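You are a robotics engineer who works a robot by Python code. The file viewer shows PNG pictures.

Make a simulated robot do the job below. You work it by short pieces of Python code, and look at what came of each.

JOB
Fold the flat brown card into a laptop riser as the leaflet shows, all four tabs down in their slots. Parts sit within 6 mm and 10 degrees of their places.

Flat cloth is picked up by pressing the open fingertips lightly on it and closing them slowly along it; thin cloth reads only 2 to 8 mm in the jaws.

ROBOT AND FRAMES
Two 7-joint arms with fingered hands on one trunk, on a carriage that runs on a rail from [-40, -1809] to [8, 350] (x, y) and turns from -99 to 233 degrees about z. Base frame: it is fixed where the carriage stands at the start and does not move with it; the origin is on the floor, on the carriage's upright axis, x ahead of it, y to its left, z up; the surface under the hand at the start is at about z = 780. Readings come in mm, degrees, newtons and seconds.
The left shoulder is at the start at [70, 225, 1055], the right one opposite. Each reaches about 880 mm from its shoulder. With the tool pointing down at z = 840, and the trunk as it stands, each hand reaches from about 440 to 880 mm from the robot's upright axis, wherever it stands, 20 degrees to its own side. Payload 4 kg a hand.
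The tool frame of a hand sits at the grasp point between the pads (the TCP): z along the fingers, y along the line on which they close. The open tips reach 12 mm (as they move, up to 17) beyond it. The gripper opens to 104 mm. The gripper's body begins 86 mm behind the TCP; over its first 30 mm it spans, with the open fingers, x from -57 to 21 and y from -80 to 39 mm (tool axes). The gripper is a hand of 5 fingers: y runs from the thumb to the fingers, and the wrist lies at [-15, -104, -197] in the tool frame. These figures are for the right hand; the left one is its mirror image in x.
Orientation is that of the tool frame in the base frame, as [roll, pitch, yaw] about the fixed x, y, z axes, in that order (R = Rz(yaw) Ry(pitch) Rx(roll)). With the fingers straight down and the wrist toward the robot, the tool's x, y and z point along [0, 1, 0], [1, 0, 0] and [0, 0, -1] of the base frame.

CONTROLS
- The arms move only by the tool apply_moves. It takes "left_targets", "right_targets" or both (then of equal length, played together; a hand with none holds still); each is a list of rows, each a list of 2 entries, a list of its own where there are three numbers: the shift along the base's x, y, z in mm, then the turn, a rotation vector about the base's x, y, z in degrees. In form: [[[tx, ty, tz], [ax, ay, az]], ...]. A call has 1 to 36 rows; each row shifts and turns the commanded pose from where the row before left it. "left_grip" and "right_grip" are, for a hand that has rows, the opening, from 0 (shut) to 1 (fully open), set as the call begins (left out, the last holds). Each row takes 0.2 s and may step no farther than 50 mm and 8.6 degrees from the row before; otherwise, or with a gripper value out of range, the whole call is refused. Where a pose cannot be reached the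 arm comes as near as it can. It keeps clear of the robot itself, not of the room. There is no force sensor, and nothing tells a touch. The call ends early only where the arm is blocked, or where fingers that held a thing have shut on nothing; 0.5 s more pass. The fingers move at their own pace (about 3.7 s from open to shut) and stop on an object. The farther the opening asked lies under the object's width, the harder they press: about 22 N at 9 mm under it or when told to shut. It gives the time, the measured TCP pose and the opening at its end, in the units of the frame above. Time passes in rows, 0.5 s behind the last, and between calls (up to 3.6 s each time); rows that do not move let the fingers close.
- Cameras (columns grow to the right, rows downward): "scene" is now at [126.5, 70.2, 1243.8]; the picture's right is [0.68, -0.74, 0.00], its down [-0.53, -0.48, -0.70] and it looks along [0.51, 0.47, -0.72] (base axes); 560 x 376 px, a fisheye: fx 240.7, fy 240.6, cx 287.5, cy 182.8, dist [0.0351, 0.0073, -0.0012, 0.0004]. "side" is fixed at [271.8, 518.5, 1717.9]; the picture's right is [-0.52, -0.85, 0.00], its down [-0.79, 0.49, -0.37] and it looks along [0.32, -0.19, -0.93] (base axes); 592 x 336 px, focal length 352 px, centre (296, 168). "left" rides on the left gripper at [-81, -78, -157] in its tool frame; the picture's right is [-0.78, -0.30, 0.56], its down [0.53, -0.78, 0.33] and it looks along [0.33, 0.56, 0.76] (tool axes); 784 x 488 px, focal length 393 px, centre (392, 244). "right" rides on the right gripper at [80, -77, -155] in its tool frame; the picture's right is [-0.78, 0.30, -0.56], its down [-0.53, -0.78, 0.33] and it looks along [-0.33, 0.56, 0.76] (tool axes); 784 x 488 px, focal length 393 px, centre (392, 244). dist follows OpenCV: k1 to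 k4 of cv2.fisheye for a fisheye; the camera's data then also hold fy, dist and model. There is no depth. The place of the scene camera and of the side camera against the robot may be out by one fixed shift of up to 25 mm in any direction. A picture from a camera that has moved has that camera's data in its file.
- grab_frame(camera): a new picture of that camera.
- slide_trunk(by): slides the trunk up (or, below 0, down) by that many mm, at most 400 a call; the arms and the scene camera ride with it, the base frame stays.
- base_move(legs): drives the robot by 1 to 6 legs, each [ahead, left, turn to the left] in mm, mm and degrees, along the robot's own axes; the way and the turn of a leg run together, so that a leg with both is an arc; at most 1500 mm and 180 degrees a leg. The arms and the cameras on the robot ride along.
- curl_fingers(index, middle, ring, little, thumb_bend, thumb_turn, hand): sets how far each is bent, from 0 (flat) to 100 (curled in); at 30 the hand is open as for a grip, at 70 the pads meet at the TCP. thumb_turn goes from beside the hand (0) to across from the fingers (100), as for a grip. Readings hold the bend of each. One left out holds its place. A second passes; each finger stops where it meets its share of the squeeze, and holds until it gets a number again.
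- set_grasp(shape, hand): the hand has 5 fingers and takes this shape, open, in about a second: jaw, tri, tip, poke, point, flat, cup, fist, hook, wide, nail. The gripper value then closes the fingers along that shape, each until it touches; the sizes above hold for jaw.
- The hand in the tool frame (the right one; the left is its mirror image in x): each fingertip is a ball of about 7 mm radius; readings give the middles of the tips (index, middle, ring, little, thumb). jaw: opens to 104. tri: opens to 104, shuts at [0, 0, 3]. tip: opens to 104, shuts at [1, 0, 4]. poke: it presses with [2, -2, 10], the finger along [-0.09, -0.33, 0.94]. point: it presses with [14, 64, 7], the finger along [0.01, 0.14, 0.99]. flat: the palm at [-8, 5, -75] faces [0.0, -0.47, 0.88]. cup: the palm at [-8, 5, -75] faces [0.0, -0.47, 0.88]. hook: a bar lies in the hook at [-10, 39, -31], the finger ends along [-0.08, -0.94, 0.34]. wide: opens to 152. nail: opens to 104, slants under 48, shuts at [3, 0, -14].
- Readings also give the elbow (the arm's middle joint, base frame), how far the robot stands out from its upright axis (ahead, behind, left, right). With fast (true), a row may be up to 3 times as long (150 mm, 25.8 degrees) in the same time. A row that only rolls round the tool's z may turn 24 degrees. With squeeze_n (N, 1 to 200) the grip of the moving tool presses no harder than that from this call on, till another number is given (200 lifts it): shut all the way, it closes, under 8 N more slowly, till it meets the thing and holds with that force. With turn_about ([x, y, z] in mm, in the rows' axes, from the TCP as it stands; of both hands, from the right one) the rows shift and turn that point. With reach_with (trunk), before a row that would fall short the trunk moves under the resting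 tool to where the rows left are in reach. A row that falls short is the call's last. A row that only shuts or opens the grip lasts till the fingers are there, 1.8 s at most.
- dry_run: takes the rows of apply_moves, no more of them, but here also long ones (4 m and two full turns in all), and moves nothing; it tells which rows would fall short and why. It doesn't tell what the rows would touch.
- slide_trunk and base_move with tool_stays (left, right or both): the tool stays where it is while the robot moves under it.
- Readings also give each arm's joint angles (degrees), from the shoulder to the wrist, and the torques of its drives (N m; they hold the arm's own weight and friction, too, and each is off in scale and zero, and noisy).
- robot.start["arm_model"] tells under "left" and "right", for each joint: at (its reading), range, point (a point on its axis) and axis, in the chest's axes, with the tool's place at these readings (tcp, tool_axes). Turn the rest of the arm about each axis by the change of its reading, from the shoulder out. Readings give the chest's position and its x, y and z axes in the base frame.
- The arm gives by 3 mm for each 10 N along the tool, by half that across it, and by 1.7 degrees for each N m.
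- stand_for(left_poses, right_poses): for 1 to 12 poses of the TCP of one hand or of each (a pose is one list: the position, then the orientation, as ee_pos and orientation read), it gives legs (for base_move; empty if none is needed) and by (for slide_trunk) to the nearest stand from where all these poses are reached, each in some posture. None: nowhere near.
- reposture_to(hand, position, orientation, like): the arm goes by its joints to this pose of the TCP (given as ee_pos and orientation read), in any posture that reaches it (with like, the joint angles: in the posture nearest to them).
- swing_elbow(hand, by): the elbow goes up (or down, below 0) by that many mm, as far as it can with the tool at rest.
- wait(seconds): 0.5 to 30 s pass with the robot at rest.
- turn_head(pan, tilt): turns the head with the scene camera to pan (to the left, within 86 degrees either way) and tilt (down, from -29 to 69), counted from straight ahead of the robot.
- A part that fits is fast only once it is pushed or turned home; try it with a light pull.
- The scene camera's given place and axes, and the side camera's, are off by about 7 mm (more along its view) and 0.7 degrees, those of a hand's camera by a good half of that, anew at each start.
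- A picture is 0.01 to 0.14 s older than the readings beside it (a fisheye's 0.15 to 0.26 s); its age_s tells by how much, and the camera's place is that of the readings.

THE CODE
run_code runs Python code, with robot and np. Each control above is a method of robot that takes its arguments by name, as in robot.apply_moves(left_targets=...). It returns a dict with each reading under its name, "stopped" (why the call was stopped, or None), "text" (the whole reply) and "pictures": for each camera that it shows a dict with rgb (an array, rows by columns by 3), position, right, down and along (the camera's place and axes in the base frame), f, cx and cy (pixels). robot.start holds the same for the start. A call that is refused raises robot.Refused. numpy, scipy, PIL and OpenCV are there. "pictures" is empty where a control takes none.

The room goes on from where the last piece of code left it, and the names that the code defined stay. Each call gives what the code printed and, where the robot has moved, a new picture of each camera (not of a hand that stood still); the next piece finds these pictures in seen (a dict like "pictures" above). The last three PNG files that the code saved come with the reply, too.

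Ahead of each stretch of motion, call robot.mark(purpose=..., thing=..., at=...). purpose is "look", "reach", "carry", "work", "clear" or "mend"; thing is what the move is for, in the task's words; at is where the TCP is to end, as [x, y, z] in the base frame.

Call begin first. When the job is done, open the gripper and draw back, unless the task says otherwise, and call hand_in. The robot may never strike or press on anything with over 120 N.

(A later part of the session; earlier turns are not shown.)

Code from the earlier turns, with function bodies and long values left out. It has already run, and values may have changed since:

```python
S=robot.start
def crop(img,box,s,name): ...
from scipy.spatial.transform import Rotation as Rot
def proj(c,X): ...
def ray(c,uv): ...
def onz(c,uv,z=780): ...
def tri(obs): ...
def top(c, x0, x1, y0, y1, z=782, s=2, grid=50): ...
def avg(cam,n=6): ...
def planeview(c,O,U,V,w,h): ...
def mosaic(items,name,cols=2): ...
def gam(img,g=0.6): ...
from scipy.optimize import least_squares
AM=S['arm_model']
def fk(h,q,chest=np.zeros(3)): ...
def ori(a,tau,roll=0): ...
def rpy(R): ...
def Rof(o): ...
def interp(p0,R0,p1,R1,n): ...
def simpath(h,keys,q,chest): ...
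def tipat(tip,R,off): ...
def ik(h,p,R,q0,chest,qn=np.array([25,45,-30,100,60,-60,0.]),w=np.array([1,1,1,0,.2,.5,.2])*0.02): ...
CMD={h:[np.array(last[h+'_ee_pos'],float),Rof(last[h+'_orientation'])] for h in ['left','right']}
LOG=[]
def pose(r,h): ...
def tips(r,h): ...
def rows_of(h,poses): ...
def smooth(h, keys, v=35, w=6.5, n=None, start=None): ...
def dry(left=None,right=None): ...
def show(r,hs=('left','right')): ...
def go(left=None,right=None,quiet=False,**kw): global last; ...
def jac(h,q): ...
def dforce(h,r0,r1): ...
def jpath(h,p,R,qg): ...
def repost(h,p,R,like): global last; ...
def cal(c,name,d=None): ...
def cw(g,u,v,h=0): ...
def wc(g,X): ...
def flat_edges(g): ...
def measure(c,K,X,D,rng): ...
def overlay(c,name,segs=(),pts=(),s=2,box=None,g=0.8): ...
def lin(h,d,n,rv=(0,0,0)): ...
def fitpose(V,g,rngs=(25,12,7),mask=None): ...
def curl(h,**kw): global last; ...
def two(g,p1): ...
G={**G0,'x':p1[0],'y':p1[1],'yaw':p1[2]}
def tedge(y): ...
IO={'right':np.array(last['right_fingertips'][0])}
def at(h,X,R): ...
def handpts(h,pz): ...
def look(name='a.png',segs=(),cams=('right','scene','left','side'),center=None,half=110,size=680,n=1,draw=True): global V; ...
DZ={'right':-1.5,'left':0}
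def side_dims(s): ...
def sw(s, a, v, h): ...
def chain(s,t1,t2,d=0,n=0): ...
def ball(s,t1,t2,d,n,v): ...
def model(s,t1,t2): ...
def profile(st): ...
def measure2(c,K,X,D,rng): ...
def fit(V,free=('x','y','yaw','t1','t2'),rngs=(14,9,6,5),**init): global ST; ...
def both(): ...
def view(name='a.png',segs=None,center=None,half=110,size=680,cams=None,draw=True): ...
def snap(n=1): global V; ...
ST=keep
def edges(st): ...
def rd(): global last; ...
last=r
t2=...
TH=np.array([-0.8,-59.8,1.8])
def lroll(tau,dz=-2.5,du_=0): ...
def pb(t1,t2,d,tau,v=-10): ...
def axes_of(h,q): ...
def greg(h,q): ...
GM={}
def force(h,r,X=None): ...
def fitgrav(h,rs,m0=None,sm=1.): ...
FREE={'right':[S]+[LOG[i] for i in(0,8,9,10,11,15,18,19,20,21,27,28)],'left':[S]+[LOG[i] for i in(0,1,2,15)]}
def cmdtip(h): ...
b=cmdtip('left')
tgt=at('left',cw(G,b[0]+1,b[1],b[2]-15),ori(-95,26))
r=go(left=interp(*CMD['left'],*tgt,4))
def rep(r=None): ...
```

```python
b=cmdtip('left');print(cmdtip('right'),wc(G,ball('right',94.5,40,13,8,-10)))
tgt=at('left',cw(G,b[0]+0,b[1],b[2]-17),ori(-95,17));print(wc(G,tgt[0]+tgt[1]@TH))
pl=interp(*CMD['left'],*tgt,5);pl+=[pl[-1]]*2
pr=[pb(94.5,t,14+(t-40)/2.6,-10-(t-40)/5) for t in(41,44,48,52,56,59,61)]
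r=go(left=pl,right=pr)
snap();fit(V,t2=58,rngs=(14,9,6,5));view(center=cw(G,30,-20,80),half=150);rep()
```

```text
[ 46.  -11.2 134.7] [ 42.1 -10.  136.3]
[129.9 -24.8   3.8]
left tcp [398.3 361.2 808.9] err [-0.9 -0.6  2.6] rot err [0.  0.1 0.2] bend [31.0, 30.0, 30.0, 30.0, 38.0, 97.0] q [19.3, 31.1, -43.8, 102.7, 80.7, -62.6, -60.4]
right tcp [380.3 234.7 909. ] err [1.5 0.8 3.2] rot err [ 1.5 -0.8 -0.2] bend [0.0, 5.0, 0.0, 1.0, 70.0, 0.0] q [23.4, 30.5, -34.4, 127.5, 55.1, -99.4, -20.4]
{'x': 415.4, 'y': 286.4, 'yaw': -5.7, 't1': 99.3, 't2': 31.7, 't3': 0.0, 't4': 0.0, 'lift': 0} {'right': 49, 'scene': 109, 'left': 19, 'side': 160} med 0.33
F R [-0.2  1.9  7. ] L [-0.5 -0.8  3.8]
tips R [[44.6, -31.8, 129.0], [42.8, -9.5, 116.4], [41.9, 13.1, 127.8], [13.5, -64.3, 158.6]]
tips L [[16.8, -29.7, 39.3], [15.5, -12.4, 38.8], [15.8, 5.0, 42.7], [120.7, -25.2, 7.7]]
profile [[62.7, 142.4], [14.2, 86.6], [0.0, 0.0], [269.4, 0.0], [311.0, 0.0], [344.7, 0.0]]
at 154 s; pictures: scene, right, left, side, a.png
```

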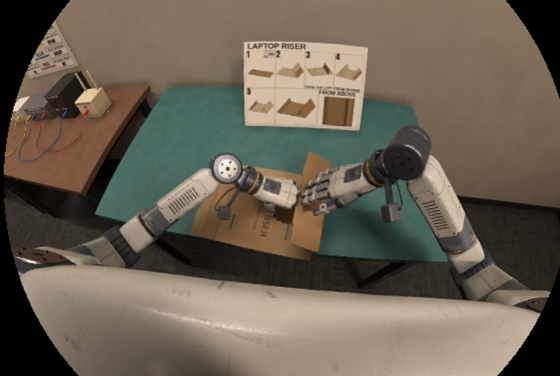

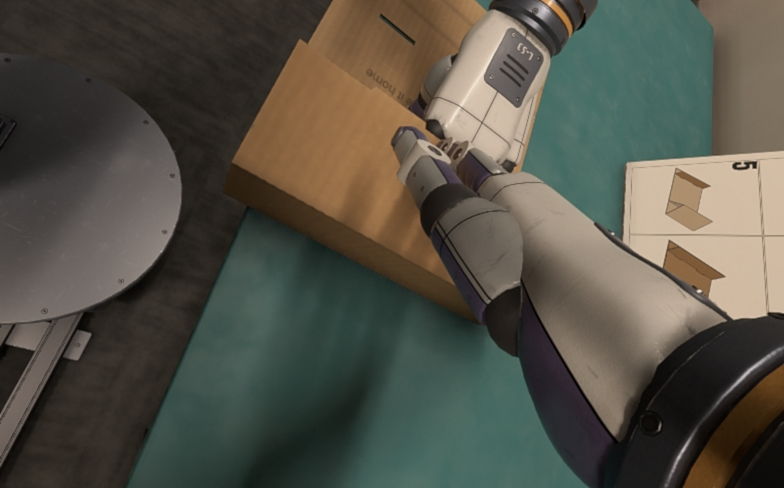

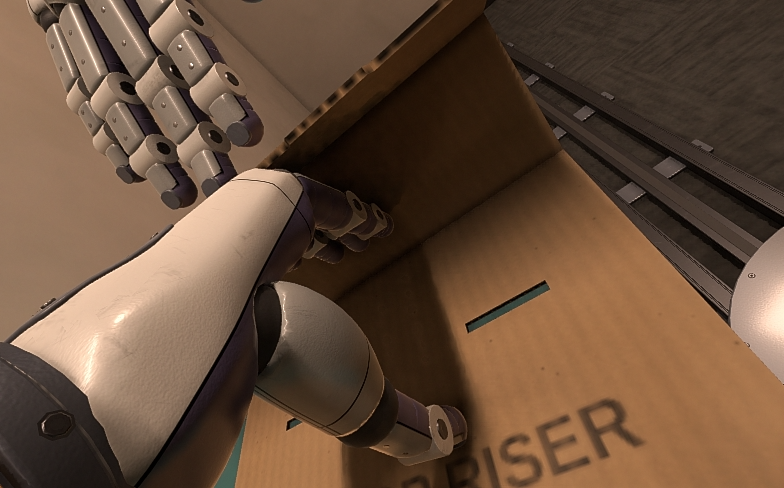

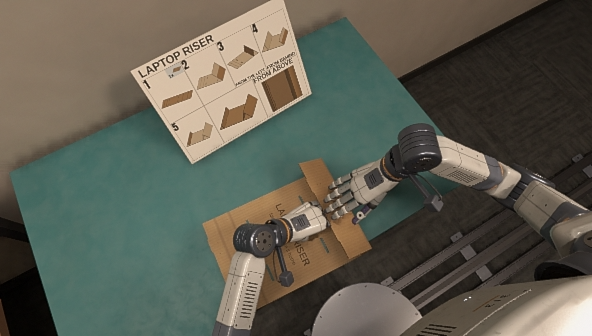

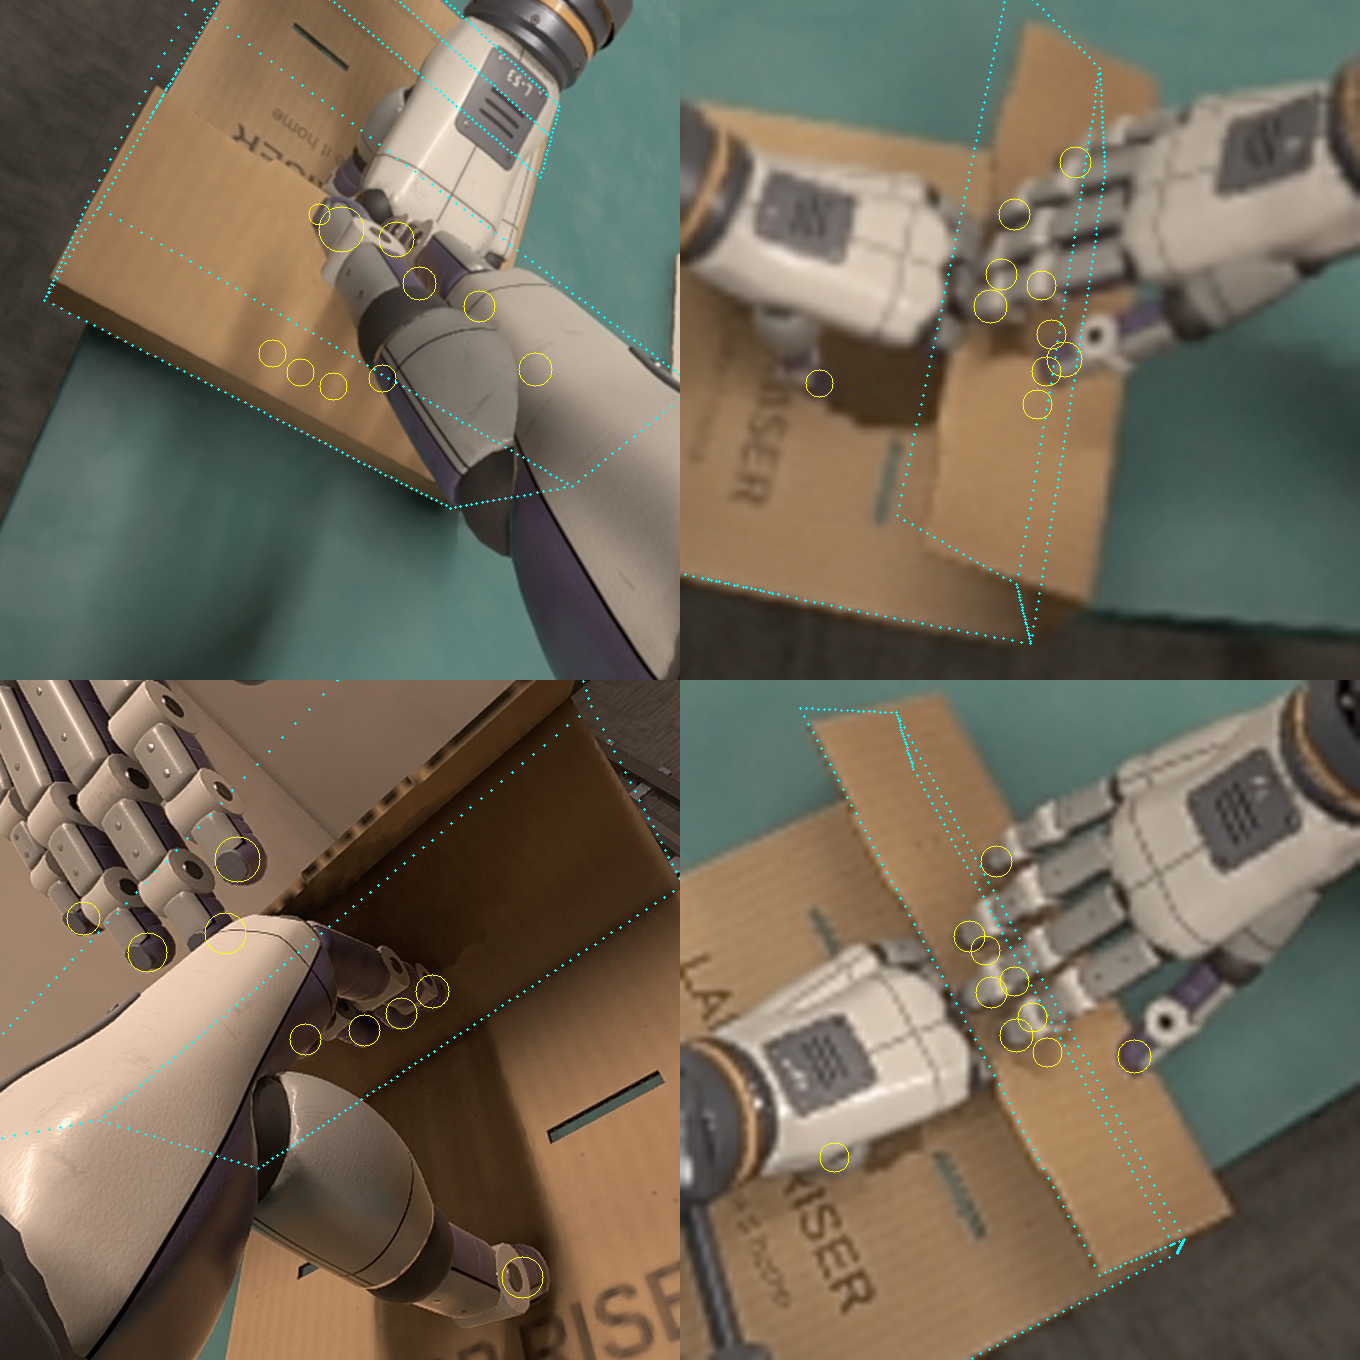

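```python
snap();fit(V,t1=77,t2=80,rngs=(14,9,6,5));r=rd();view(center=cw(G,30,-20,80),half=150);rep();print(r['right_fingertips'],cmdtip('right'))
```

```text
{'x': 415.0, 'y': 286.7, 'yaw': -5.7, 't1': 85.1, 't2': 69.0, 't3': 0.0, 't4': 0.0, 'lift': 0} {'right': 45, 'scene': 105, 'left': 19, 'side': 152} med 0.27
F R [-0.5  0.6  5.3] L [0.5 0.5 3.4]
tips R [[44.5, -32.0, 128.4], [50.3, -8.6, 120.9], [42.1, 13.0, 127.1], [13.2, -64.1, 158.2]]
tips L [[17.1, -28.7, 39.0], [15.2, -11.1, 37.9], [16.2, 6.0, 42.4], [121.5, -26.6, 8.2]]
profile [[59.0, 119.8], [-7.5, 87.5], [0.0, 0.0], [269.4, 0.0], [311.0, 0.0], [344.7, 0.0]]
[[11.6, 95.7, -24.9], [-11.1, 105.1, -19.2], [-33.4, 97.7, -23.7], [-55.2, 75.2, -35.8], [40.6, 55.9, -46.6]] [ 49.6  -9.9 116.6]
at 159 s; pictures: scene, side, a.png
```

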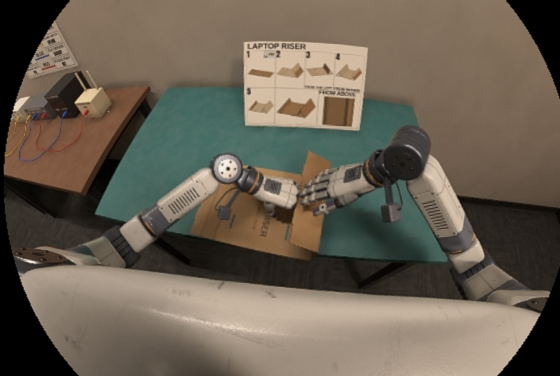

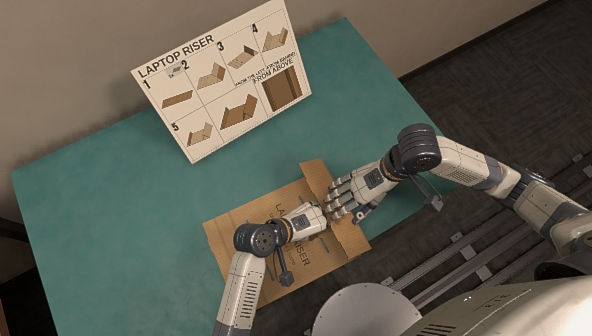

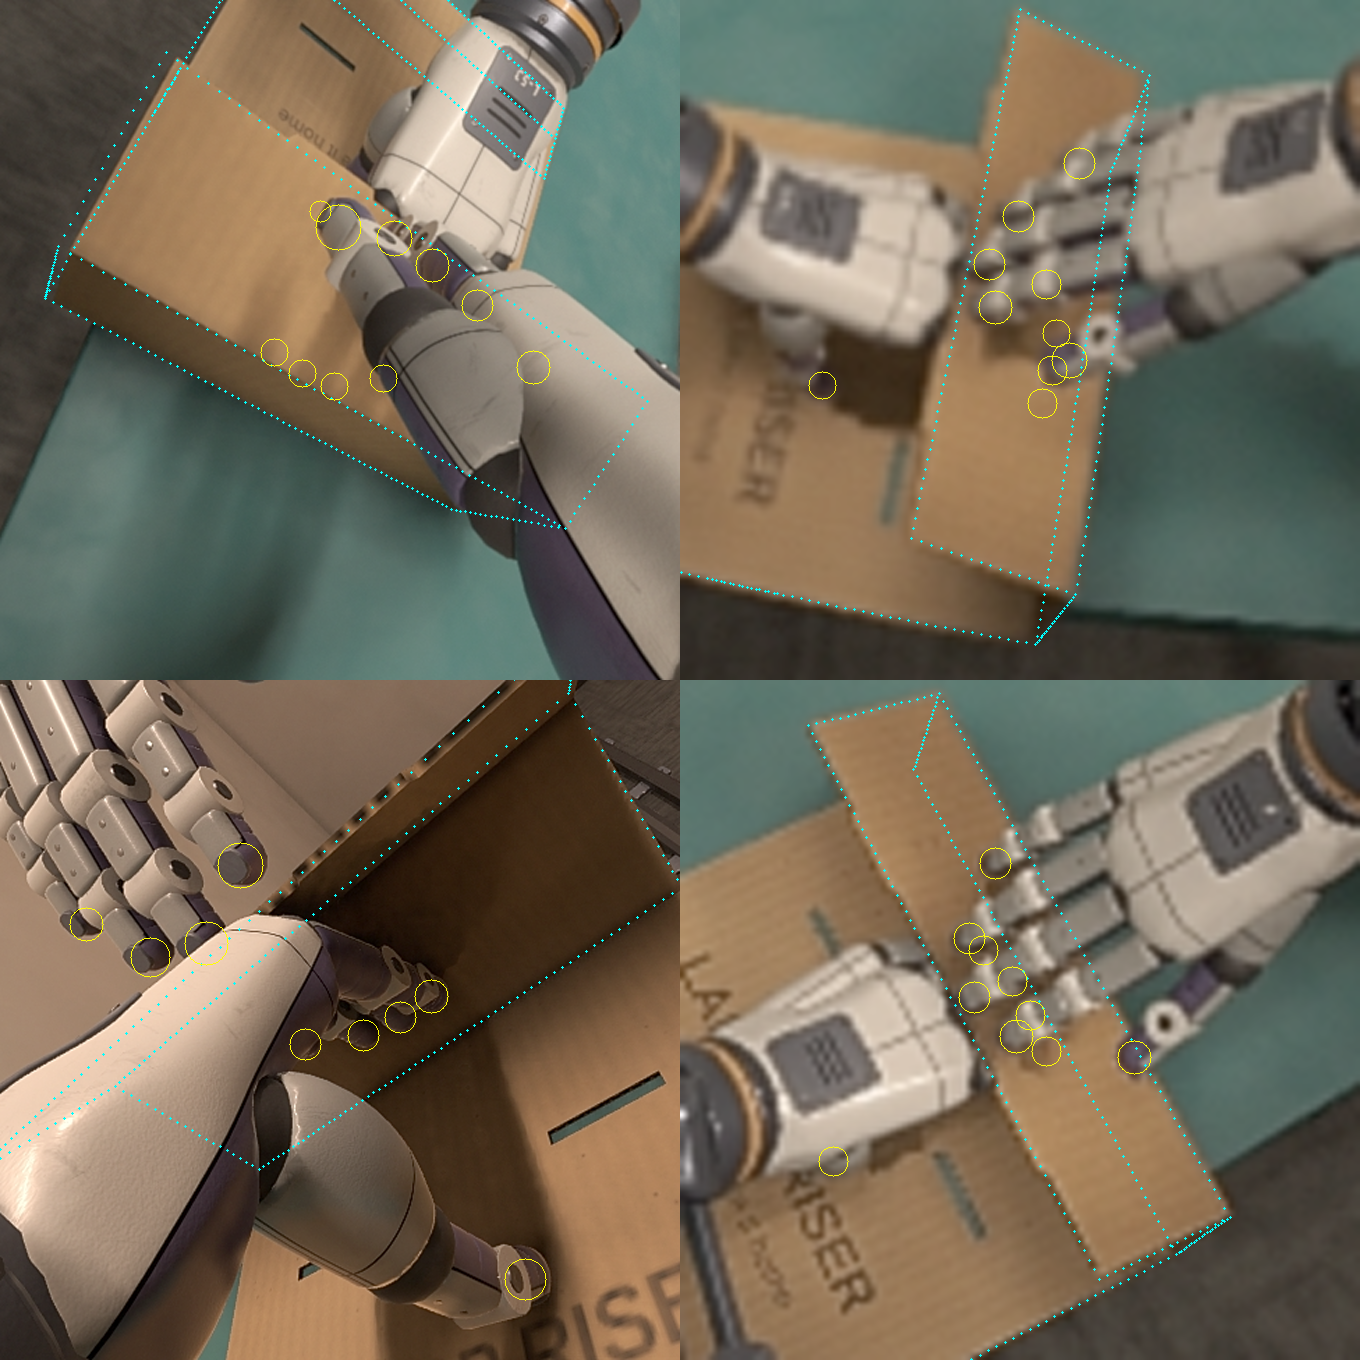

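```python
RLh=ori(-88,0.3)
hold=at('left',cw(G,203,-4,0),RLh);print(wc(G,hold[0]+np.array(S['left_fingertips'])@RLh.T))
path=smooth('left',[at('left',cw(G,24,-11,44),ori(-95,15)),at('left',cw(G,90,-8,38),ori(-92,10)),at('left',cw(G,198,-4,20),RLh),at('left',cw(G,203,-4,11),RLh)],v=22,w=4)
path+=[at('left',cw(G,203,-4,h_),RLh) for h_ in(7,3.5,0)]
dry(left=path)
robot.mark(purpose="reach",thing="base panel of the card: hold it down",at=hold[0].tolist())
r=go(left=path)
snap();fit(V,rngs=(9,6,5));view(center=cw(G,80,-20,60),half=170);rep()
```

```text
[[201.5 -21.6   1.2]
 [203.   -4.    0. ]
 [204.6  13.3   3.7]
 [209.4  27.3  23.9]
 [319.2 -31.8   1.7]]
every row is in reach
left fingertips at the last pose, as now bent (base frame): [[414.0, 491.0, 785.0], [431.0, 489.0, 784.0], [448.0, 489.0, 788.0], [463.0, 493.0, 807.0], [414.0, 599.0, 785.0]]
left tcp [418.1 546.8 792. ] err [-0.  -1.   4.9] rot err [-1.  -0.3  0.1] bend [31.0, 30.0, 30.0, 30.0, 35.0, 97.0] q [16.5, 50.1, -36.9, 103.5, 82.9, -65.5, -62.9]
{'x': 415.4, 'y': 286.8, 'yaw': -5.7, 't1': 82.9, 't2': 75.2, 't3': 0.0, 't4': 0.0, 'lift': 0} {'right': 66, 'scene': 138, 'left': 63, 'side': 178} med 0.26
F R [0.9 1.2 3.5] L [ 0.8 -1.4 10.5]
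tips R [[44.5, -33.9, 127.8], [50.8, -10.4, 119.5], [42.2, 11.1, 126.6], [13.5, -66.1, 157.7]]
tips L [[201.2, -21.4, 6.8], [200.9, -5.5, 7.3], [203.5, 13.3, 9.8], [317.9, -30.4, 6.1]]
profile [[57.8, 114.6], [-10.8, 87.1], [0.0, 0.0], [269.4, 0.0], [311.0, 0.0], [344.7, 0.0]]
at 167 s; pictures: scene, left, side, a.png
```

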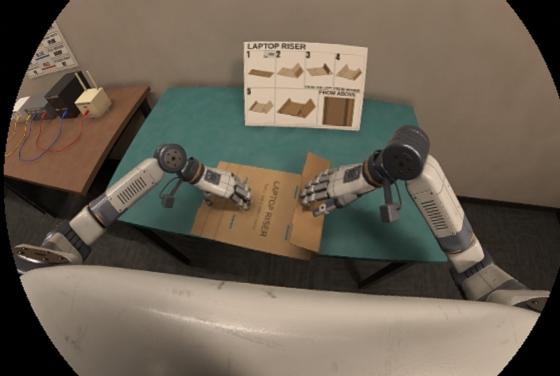

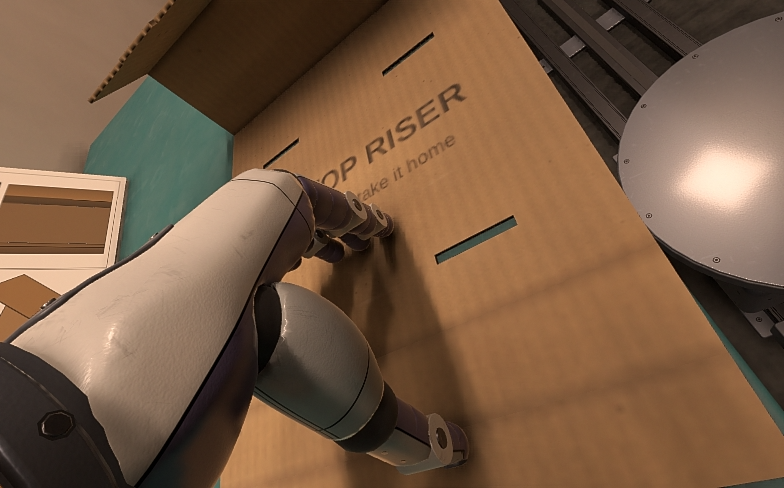

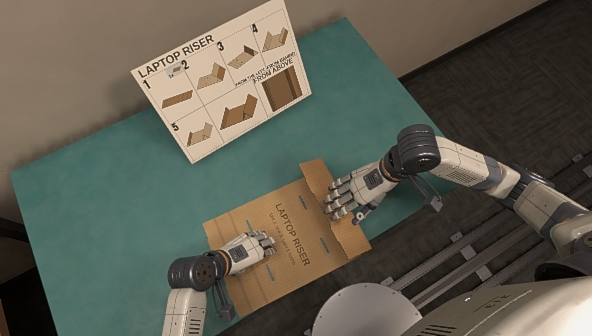

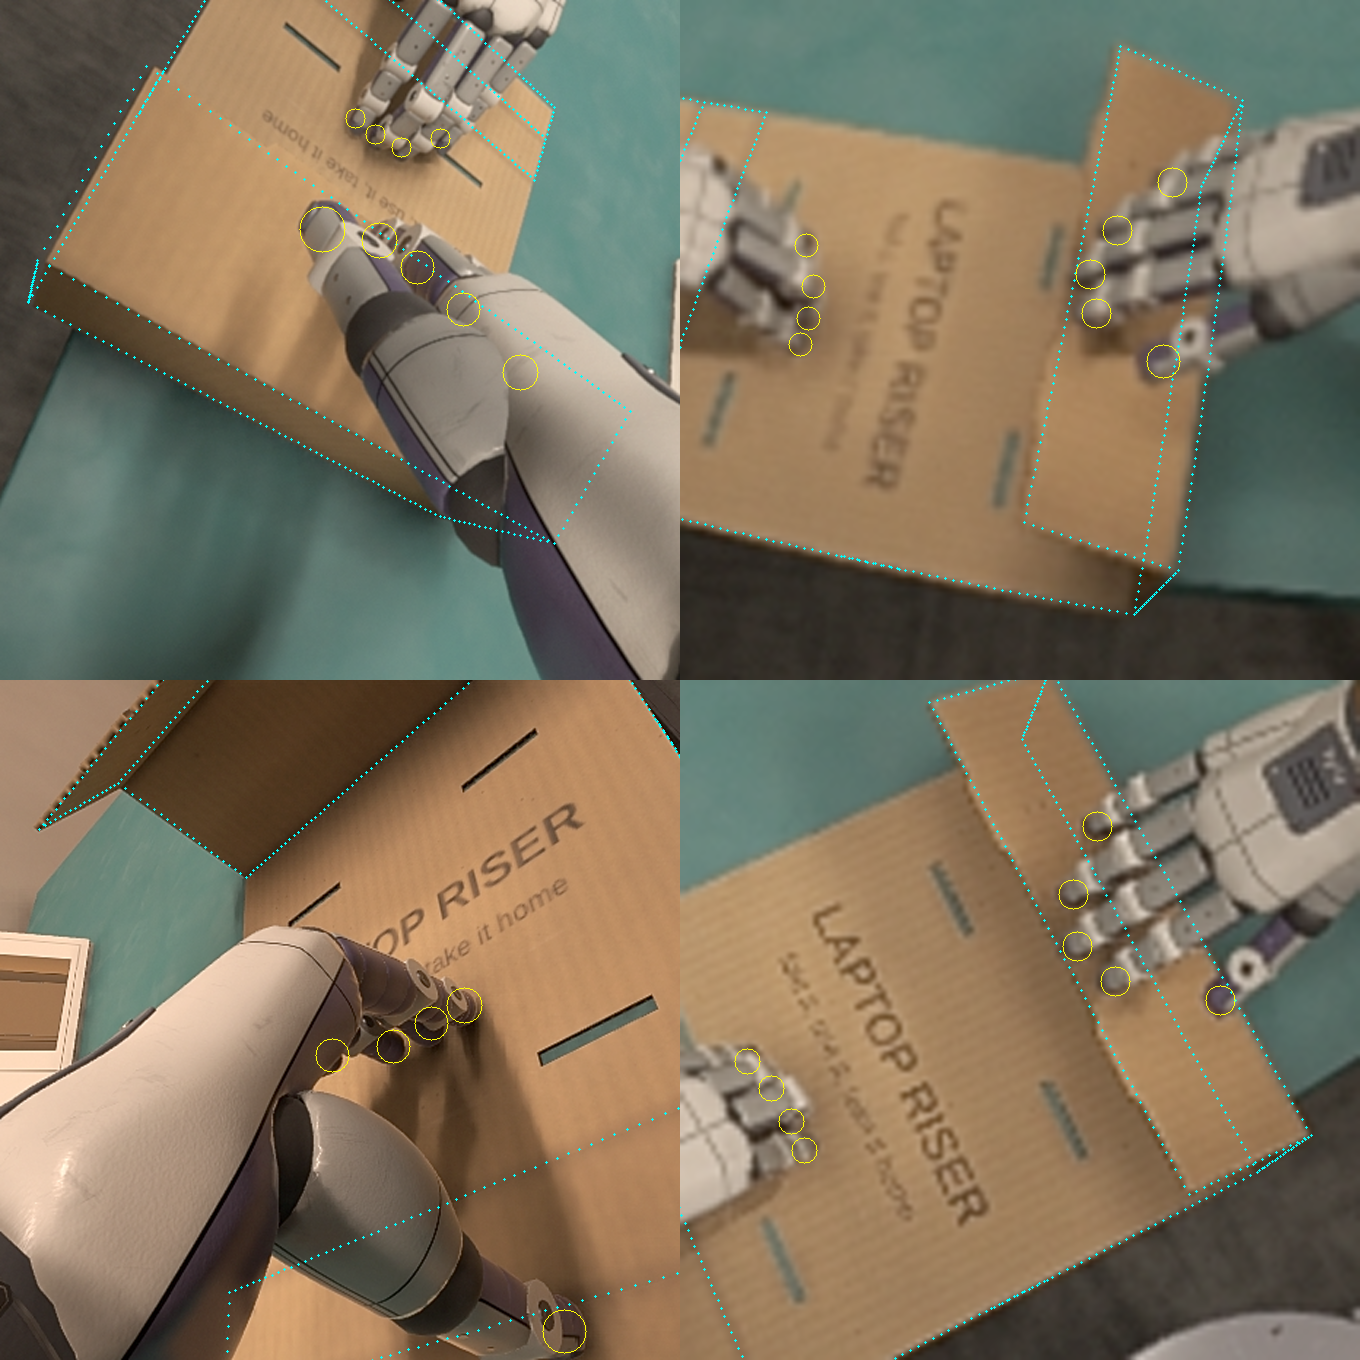

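```python
DZ['right']=-2.5
def pb(t1,t2,d,tau,v=-10,n=6,a=80): return at('right',ball('right',t1,t2,d,n,v),ori(a,tau,0))
print(cmdtip('right'),wc(G,ball('right',83,75,6,6,-10)))
ts=[85,89,95,101,107,113,119,125,131,137,142,146,149,151]
pr=[pb(t,np.interp(t,[83,110,151],[75,70,62]),np.interp(t,[83,151],[6.5,13]),-14) for t in ts]
dry(right=pr+[at('right',cw(G,140,-10,14),ori(80,13)),at('right',cw(G,130,-10,18),ori(82,-25)),pb(125,128,22,-58,a=84)])
robot.mark(purpose="work",thing="tall wall and flap: fold them over onto the base",at=pr[-1][0].tolist())
r=go(right=pr)
snap();fit(V,t1=151,t2=62,rngs=(14,9,6,5));view(center=cw(G,100,-20,30),half=170);rep()
```

```text
[ 49.4 -10.3 116.6] [ 49.1 -10.  118. ]
every row is in reach
right fingertips at the last pose, as now bent (base frame): [[389.0, 362.0, 816.0], [411.0, 360.0, 804.0], [434.0, 358.0, 814.0], [456.0, 353.0, 840.0], [360.0, 363.0, 862.0]]
right tcp [386.9 315.4 803.3] err [-2.2 -0.6  0.4] rot err [ 0.4 -0.6  0.1] bend [0.0, 0.0, 0.0, 1.0, 70.0, 0.0] q [21.2, 20.8, -48.3, 111.2, 40.5, -86.5, -23.9]
{'x': 416.1, 'y': 286.4, 'yaw': -5.4, 't1': 152.0, 't2': 59.2, 't3': 0.0, 't4': 0.0, 'lift': 0} {'right': 73, 'scene': 142, 'left': 59, 'side': 166} med 0.47
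F R [0.2 0.3 2.1] L [ 2.3 -2.2 12.4]
tips R [[125.6, -35.7, 21.8], [132.3, -12.5, 15.5], [123.8, 9.3, 20.5], [94.3, -67.5, 51.9]]
tips L [[202.4, -21.2, 8.8], [202.6, -3.6, 8.0], [204.4, 13.6, 11.9], [314.7, -30.7, 7.5]]
profile [[140.7, 3.0], [77.5, 41.3], [0.0, 0.0], [269.4, 0.0], [311.0, 0.0], [344.7, 0.0]]
at 175 s; pictures: scene, right, side, a.png
```

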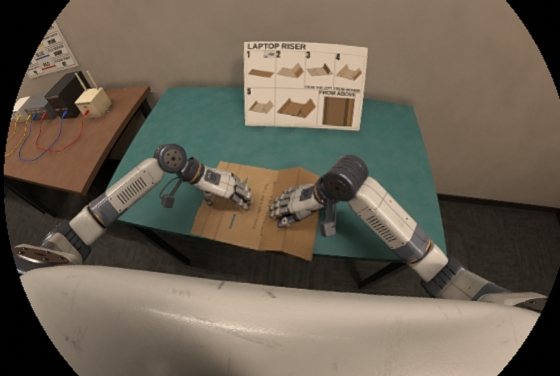

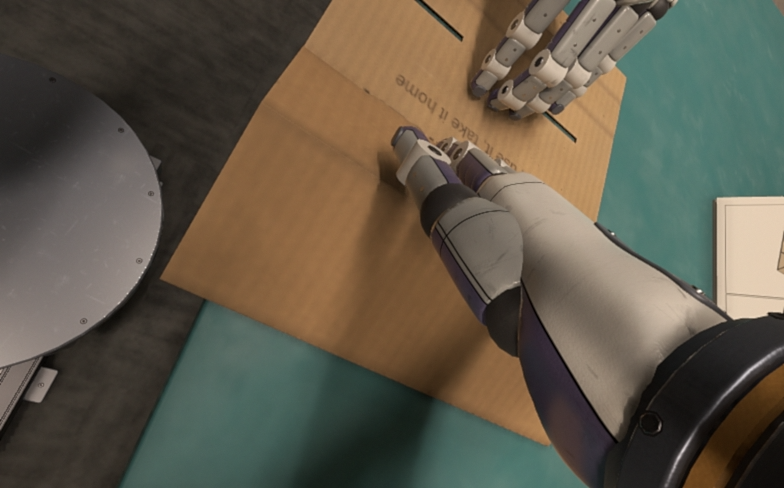

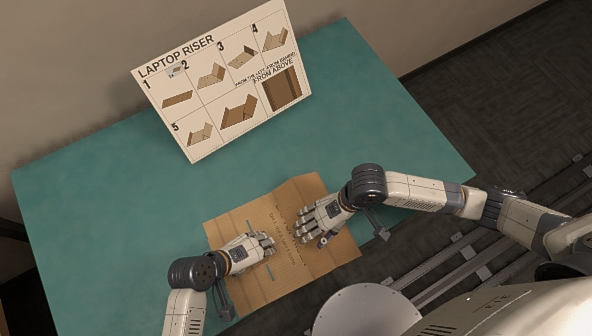

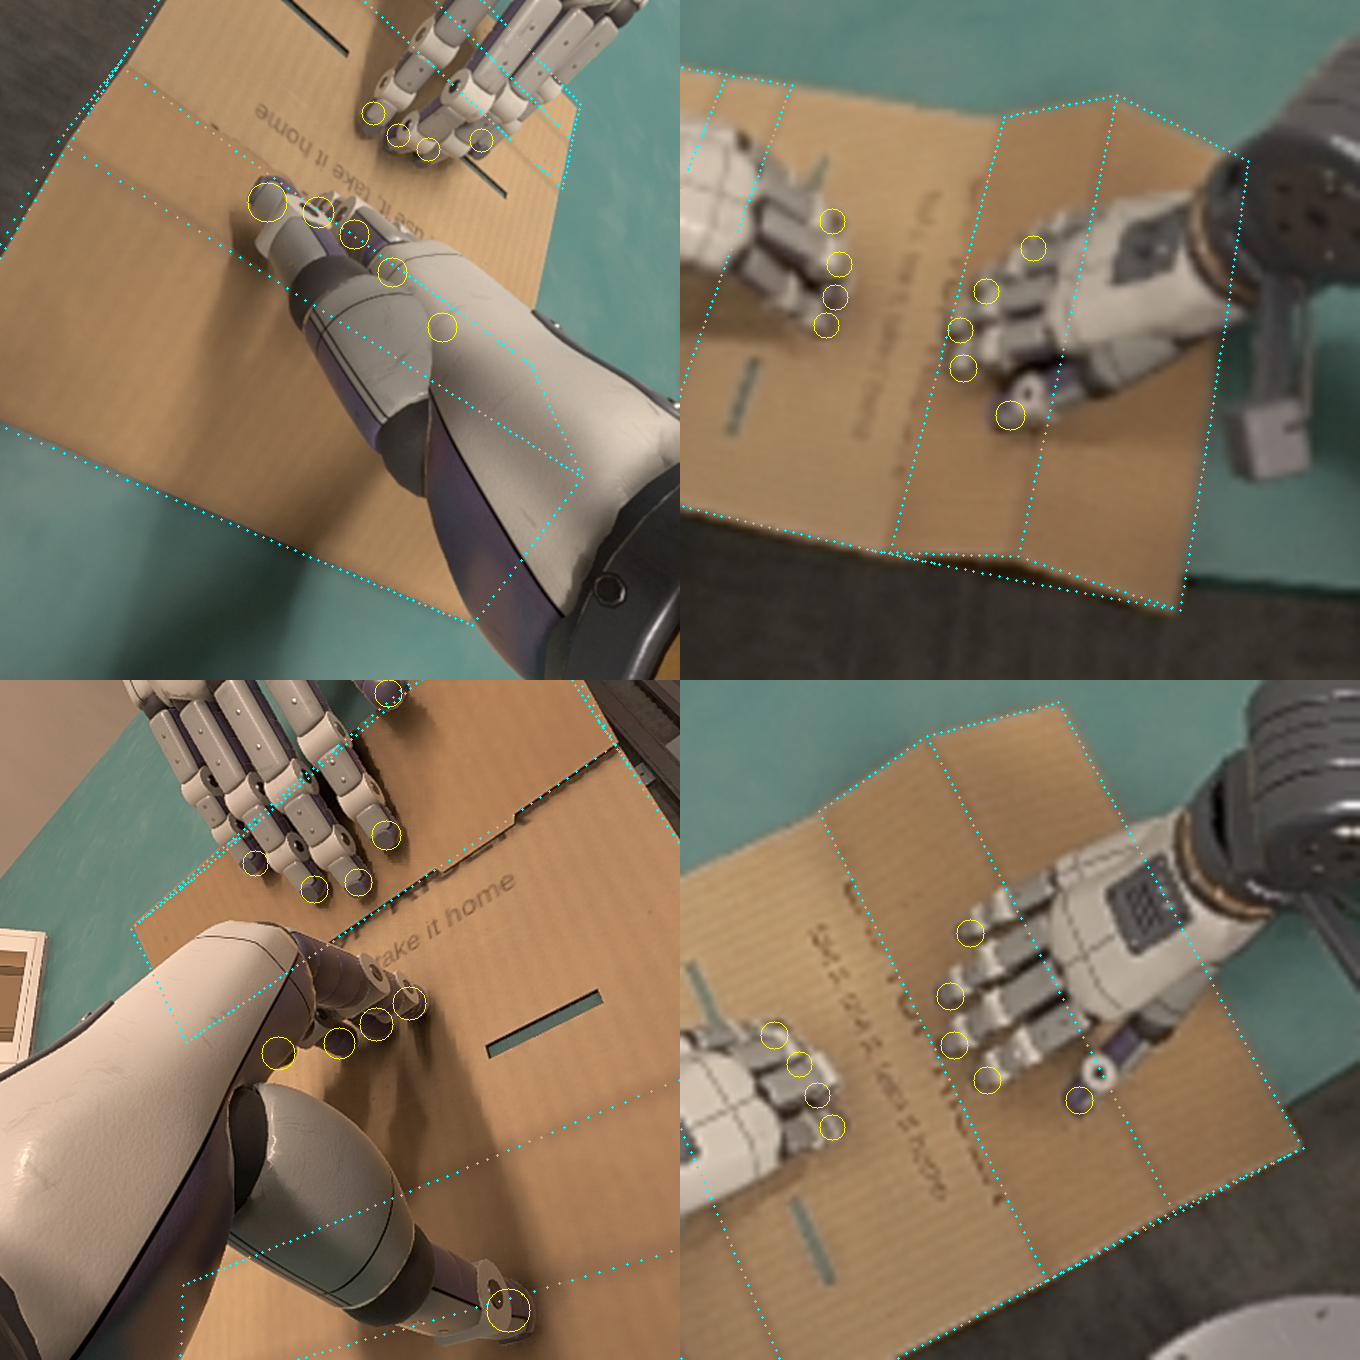

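```python
b=cmdtip('right');print(b)
pr=[at('right',cw(G,b[0]+f_*3,-10,b[2]+f_*1),ori(80,-14+27*f_)) for f_ in(.08,.2,.35,.5,.65,.8,.92,1)]
robot.mark(purpose="work",thing="tall wall: press its crease",at=pr[-1][0].tolist())
r=go(right=pr)
snap();fit(V,t1=166,t2=30,rngs=(14,9,6,5));view(center=cw(G,100,-20,30),half=170);rep()
```

```text
[132.9 -10.1  14. ]
right tcp [390.3 328.8 762.5] err [-0.9  0.9  7.8] rot err [1.  0.  0.1] bend [0.0, 0.0, 0.0, 0.0, 70.0, 0.0] q [7.5, 26.6, -39.0, 104.1, 62.1, -54.9, -50.1]
{'x': 416.3, 'y': 285.6, 'yaw': -5.4, 't1': 156.0, 't2': 49.6, 't3': 0.0, 't4': 0.0, 'lift': 0} {'right': 89, 'scene': 146, 'left': 60, 'side': 164} med 0.49
F R [ 0.3 -1.2  9.9] L [-0.1  0.2 11. ]
tips R [[128.0, -34.6, 26.6], [137.7, -11.1, 23.2], [126.7, 10.4, 25.7], [88.0, -67.2, 41.4]]
tips L [[202.5, -20.9, 9.3], [202.8, -3.4, 8.5], [204.6, 13.8, 12.4], [315.5, -28.5, 9.1]]
profile [[146.8, 3.8], [80.2, 35.8], [0.0, 0.0], [269.4, 0.0], [311.0, 0.0], [344.7, 0.0]]
at 180 s; pictures: scene, right, side, a.png
```

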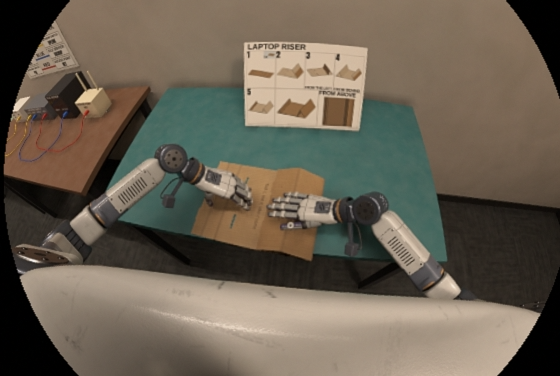

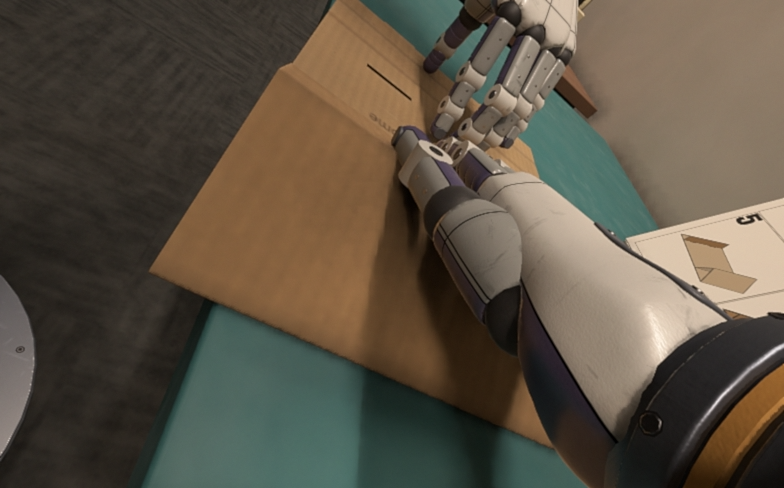

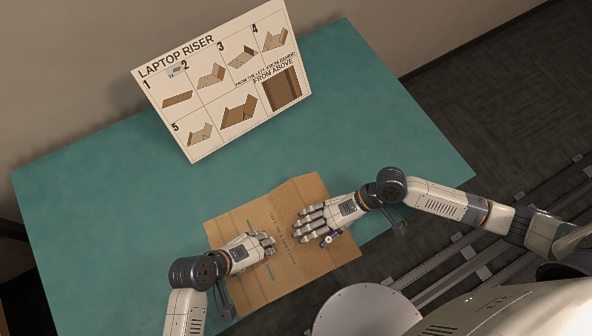

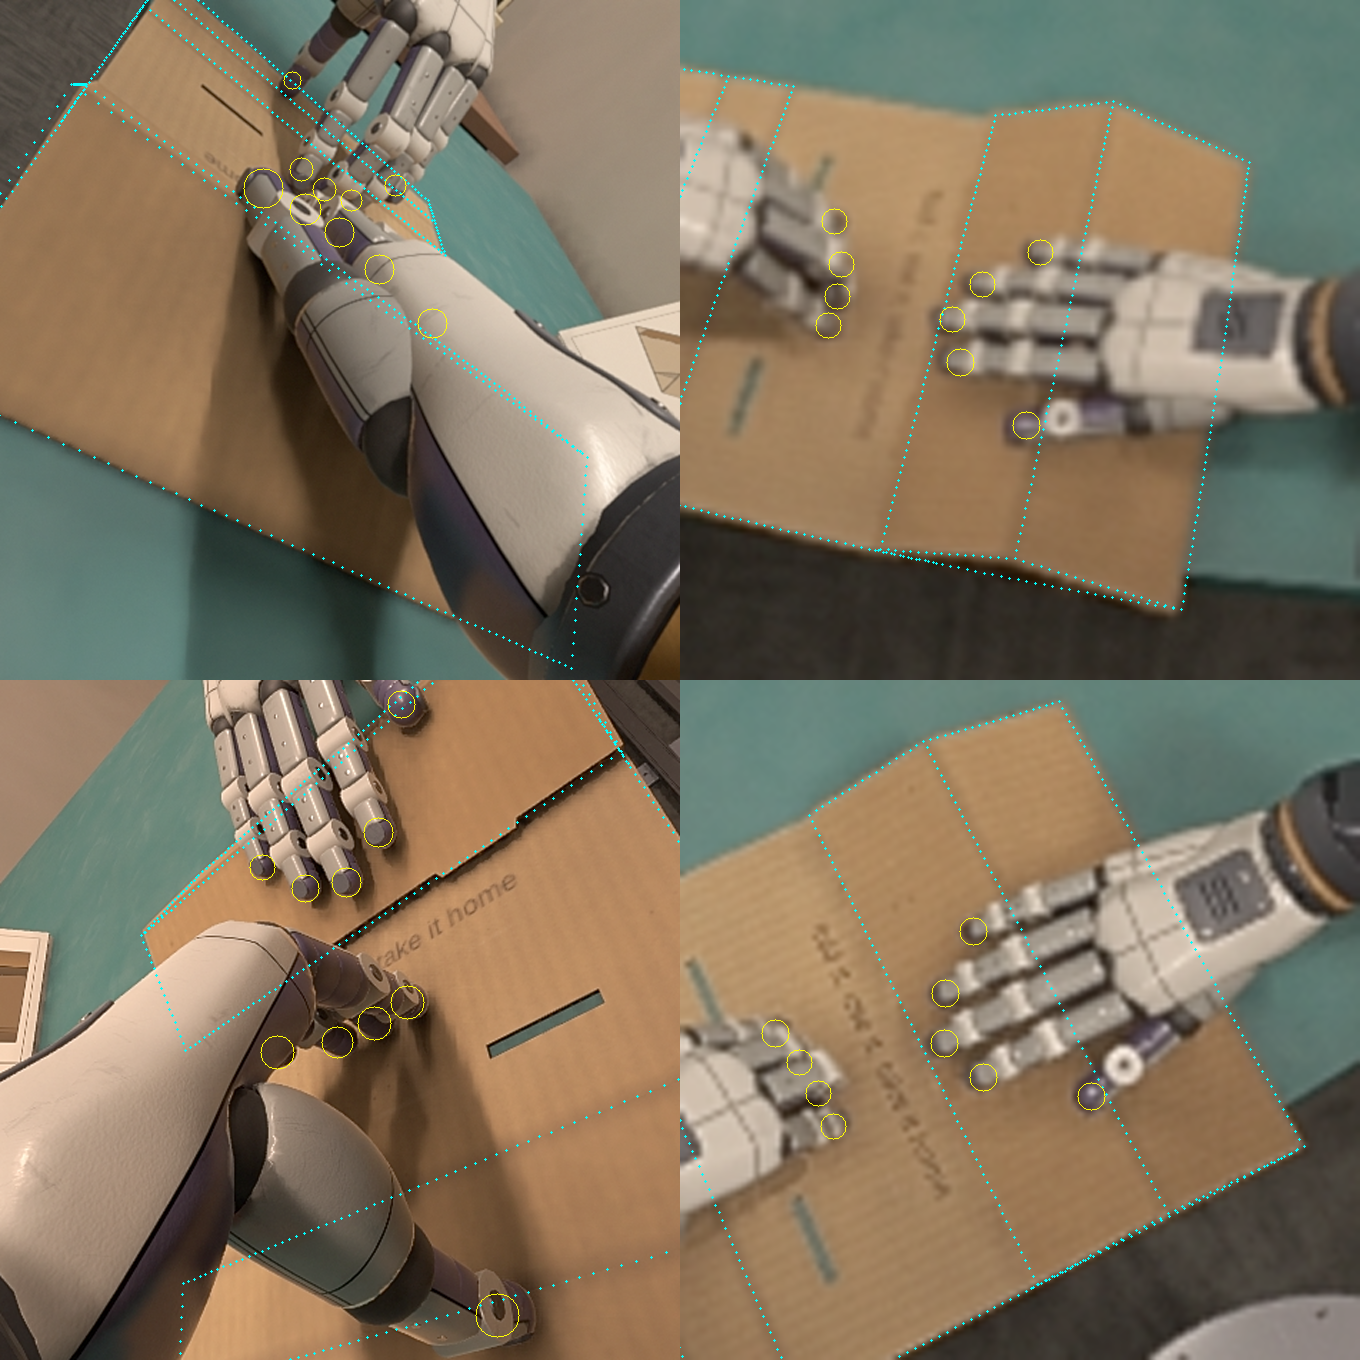

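```python
def tent(s,L,hh):
    w,f=side_dims(s);D=np.hypot(L,hh);al=np.degrees(np.arccos((w*w+D*D-f*f)/(2*w*D))+np.arctan2(hh,L));be=np.degrees(np.arccos((w*w+f*f-D*D)/(2*w*f)))
    return 180-al,180-be
def pt(L,hh,d=16):
    t1,t2=tent('right',L,hh);return pb(t1,t2,d,np.interp(t1+t2,[211,250],[-16,-56]),a=np.interp(t1+t2,[211,250],[80,84]))
pr=[at('right',cw(G,b[0]+f_*3,-10,b[2]+f_*5),ori(80,-14+27*f_)) for f_ in(.9,.7,.45,.2)]
pr+=[pt(L,3.5) for L in(139,135,130,125,120,115,112)]
robot.mark(purpose="work",thing="tall flap: draw its tabs to their slots",at=pt(76,0)[0].tolist())
r=go(right=pr)
t1,t2=tent('right',114,3);snap();fit(V,t1=t1,t2=t2,rngs=(14,9,6,5));view(center=cw(G,90,-20,30),half=150);rep();print(cmdtip('right'))
```

```text
Traceback (most recent call last):
  File "code51", line 10, in <module>
    r=go(right=pr)
  File "code9", line 33, in go
    r=robot.apply_moves(**kw);last=r;LOG.append(r)
Refused: row 5 steps farther than a row can; nothing moved
at 181 s; pictures: scene, side
```

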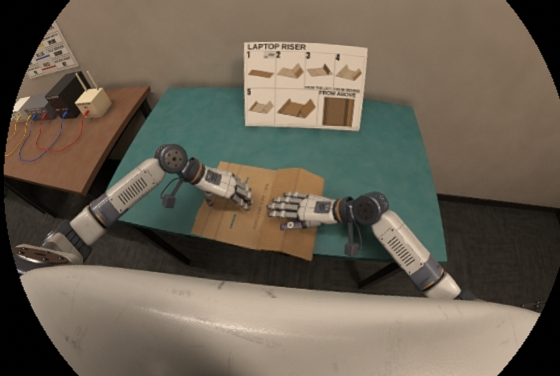

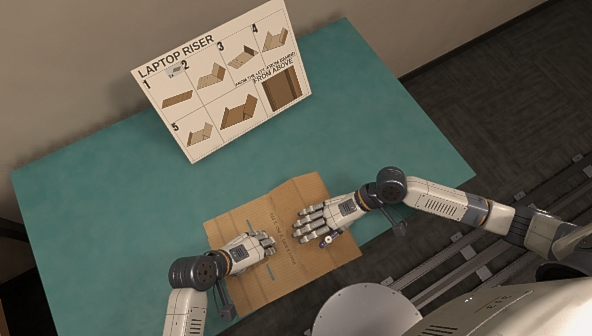

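```python
pr=[at('right',cw(G,b[0]+f_*3+1,-10,b[2]+1+f_*4),ori(80,-14+27*f_)) for f_ in(.9,.7,.47,.25,.05)]
pr+=[pt(L,3.5) for L in(139,135,130,125,120,115,112)]
print([wc(G,p+R@IO['right']).round(1).tolist() for p,R in pr])
r=go(right=pr)
t1,t2=tent('right',114,3);snap();fit(V,t1=t1,t2=t2,rngs=(14,9,6,5));view(center=cw(G,90,-20,30),half=150);rep();print(cmdtip('right'))
```

```text
[[136.6, -10.0, 18.6], [136.0, -10.0, 17.8], [135.3, -10.0, 16.9], [134.7, -10.0, 16.0], [134.1, -10.0, 15.2], [130.0, -10.0, 16.7], [126.8, -10.0, 17.2], [122.8, -10.0, 17.6], [118.8, -10.0, 18.0], [114.7, -10.0, 18.3], [110.6, -10.0, 18.6], [108.1, -10.0, 18.7]]
right tcp [391.  302.3 848.8] err [-0.9  3.6  2.8] rot err [ 1.2 -0.5  0.1] bend [0.0, 0.0, 0.0, 1.0, 70.0, 0.0] q [35.9, 15.0, -58.9, 107.3, 41.2, -107.5, -14.1]
{'x': 415.2, 'y': 285.3, 'yaw': -5.7, 't1': 148.7, 't2': 64.2, 't3': 0.0, 't4': 0.0, 'lift': 0} {'right': 56, 'scene': 122, 'left': 61, 'side': 164} med 0.29
F R [6.1 0.6 2. ] L [-1.5  0.2 10.9]
tips R [[109.8, -33.6, 32.6], [118.2, -10.2, 23.2], [108.9, 11.3, 30.9], [88.8, -62.7, 72.9]]
tips L [[202.5, -20.5, 9.5], [202.9, -3.0, 8.7], [204.9, 14.2, 12.5], [316.0, -30.4, 8.6]]
profile [[137.0, 5.4], [75.0, 45.6], [0.0, 0.0], [269.4, 0.0], [311.0, 0.0], [344.7, 0.0]]
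[108.5  -9.5  18.7]
at 188 s; pictures: scene, right, side, a.png
```

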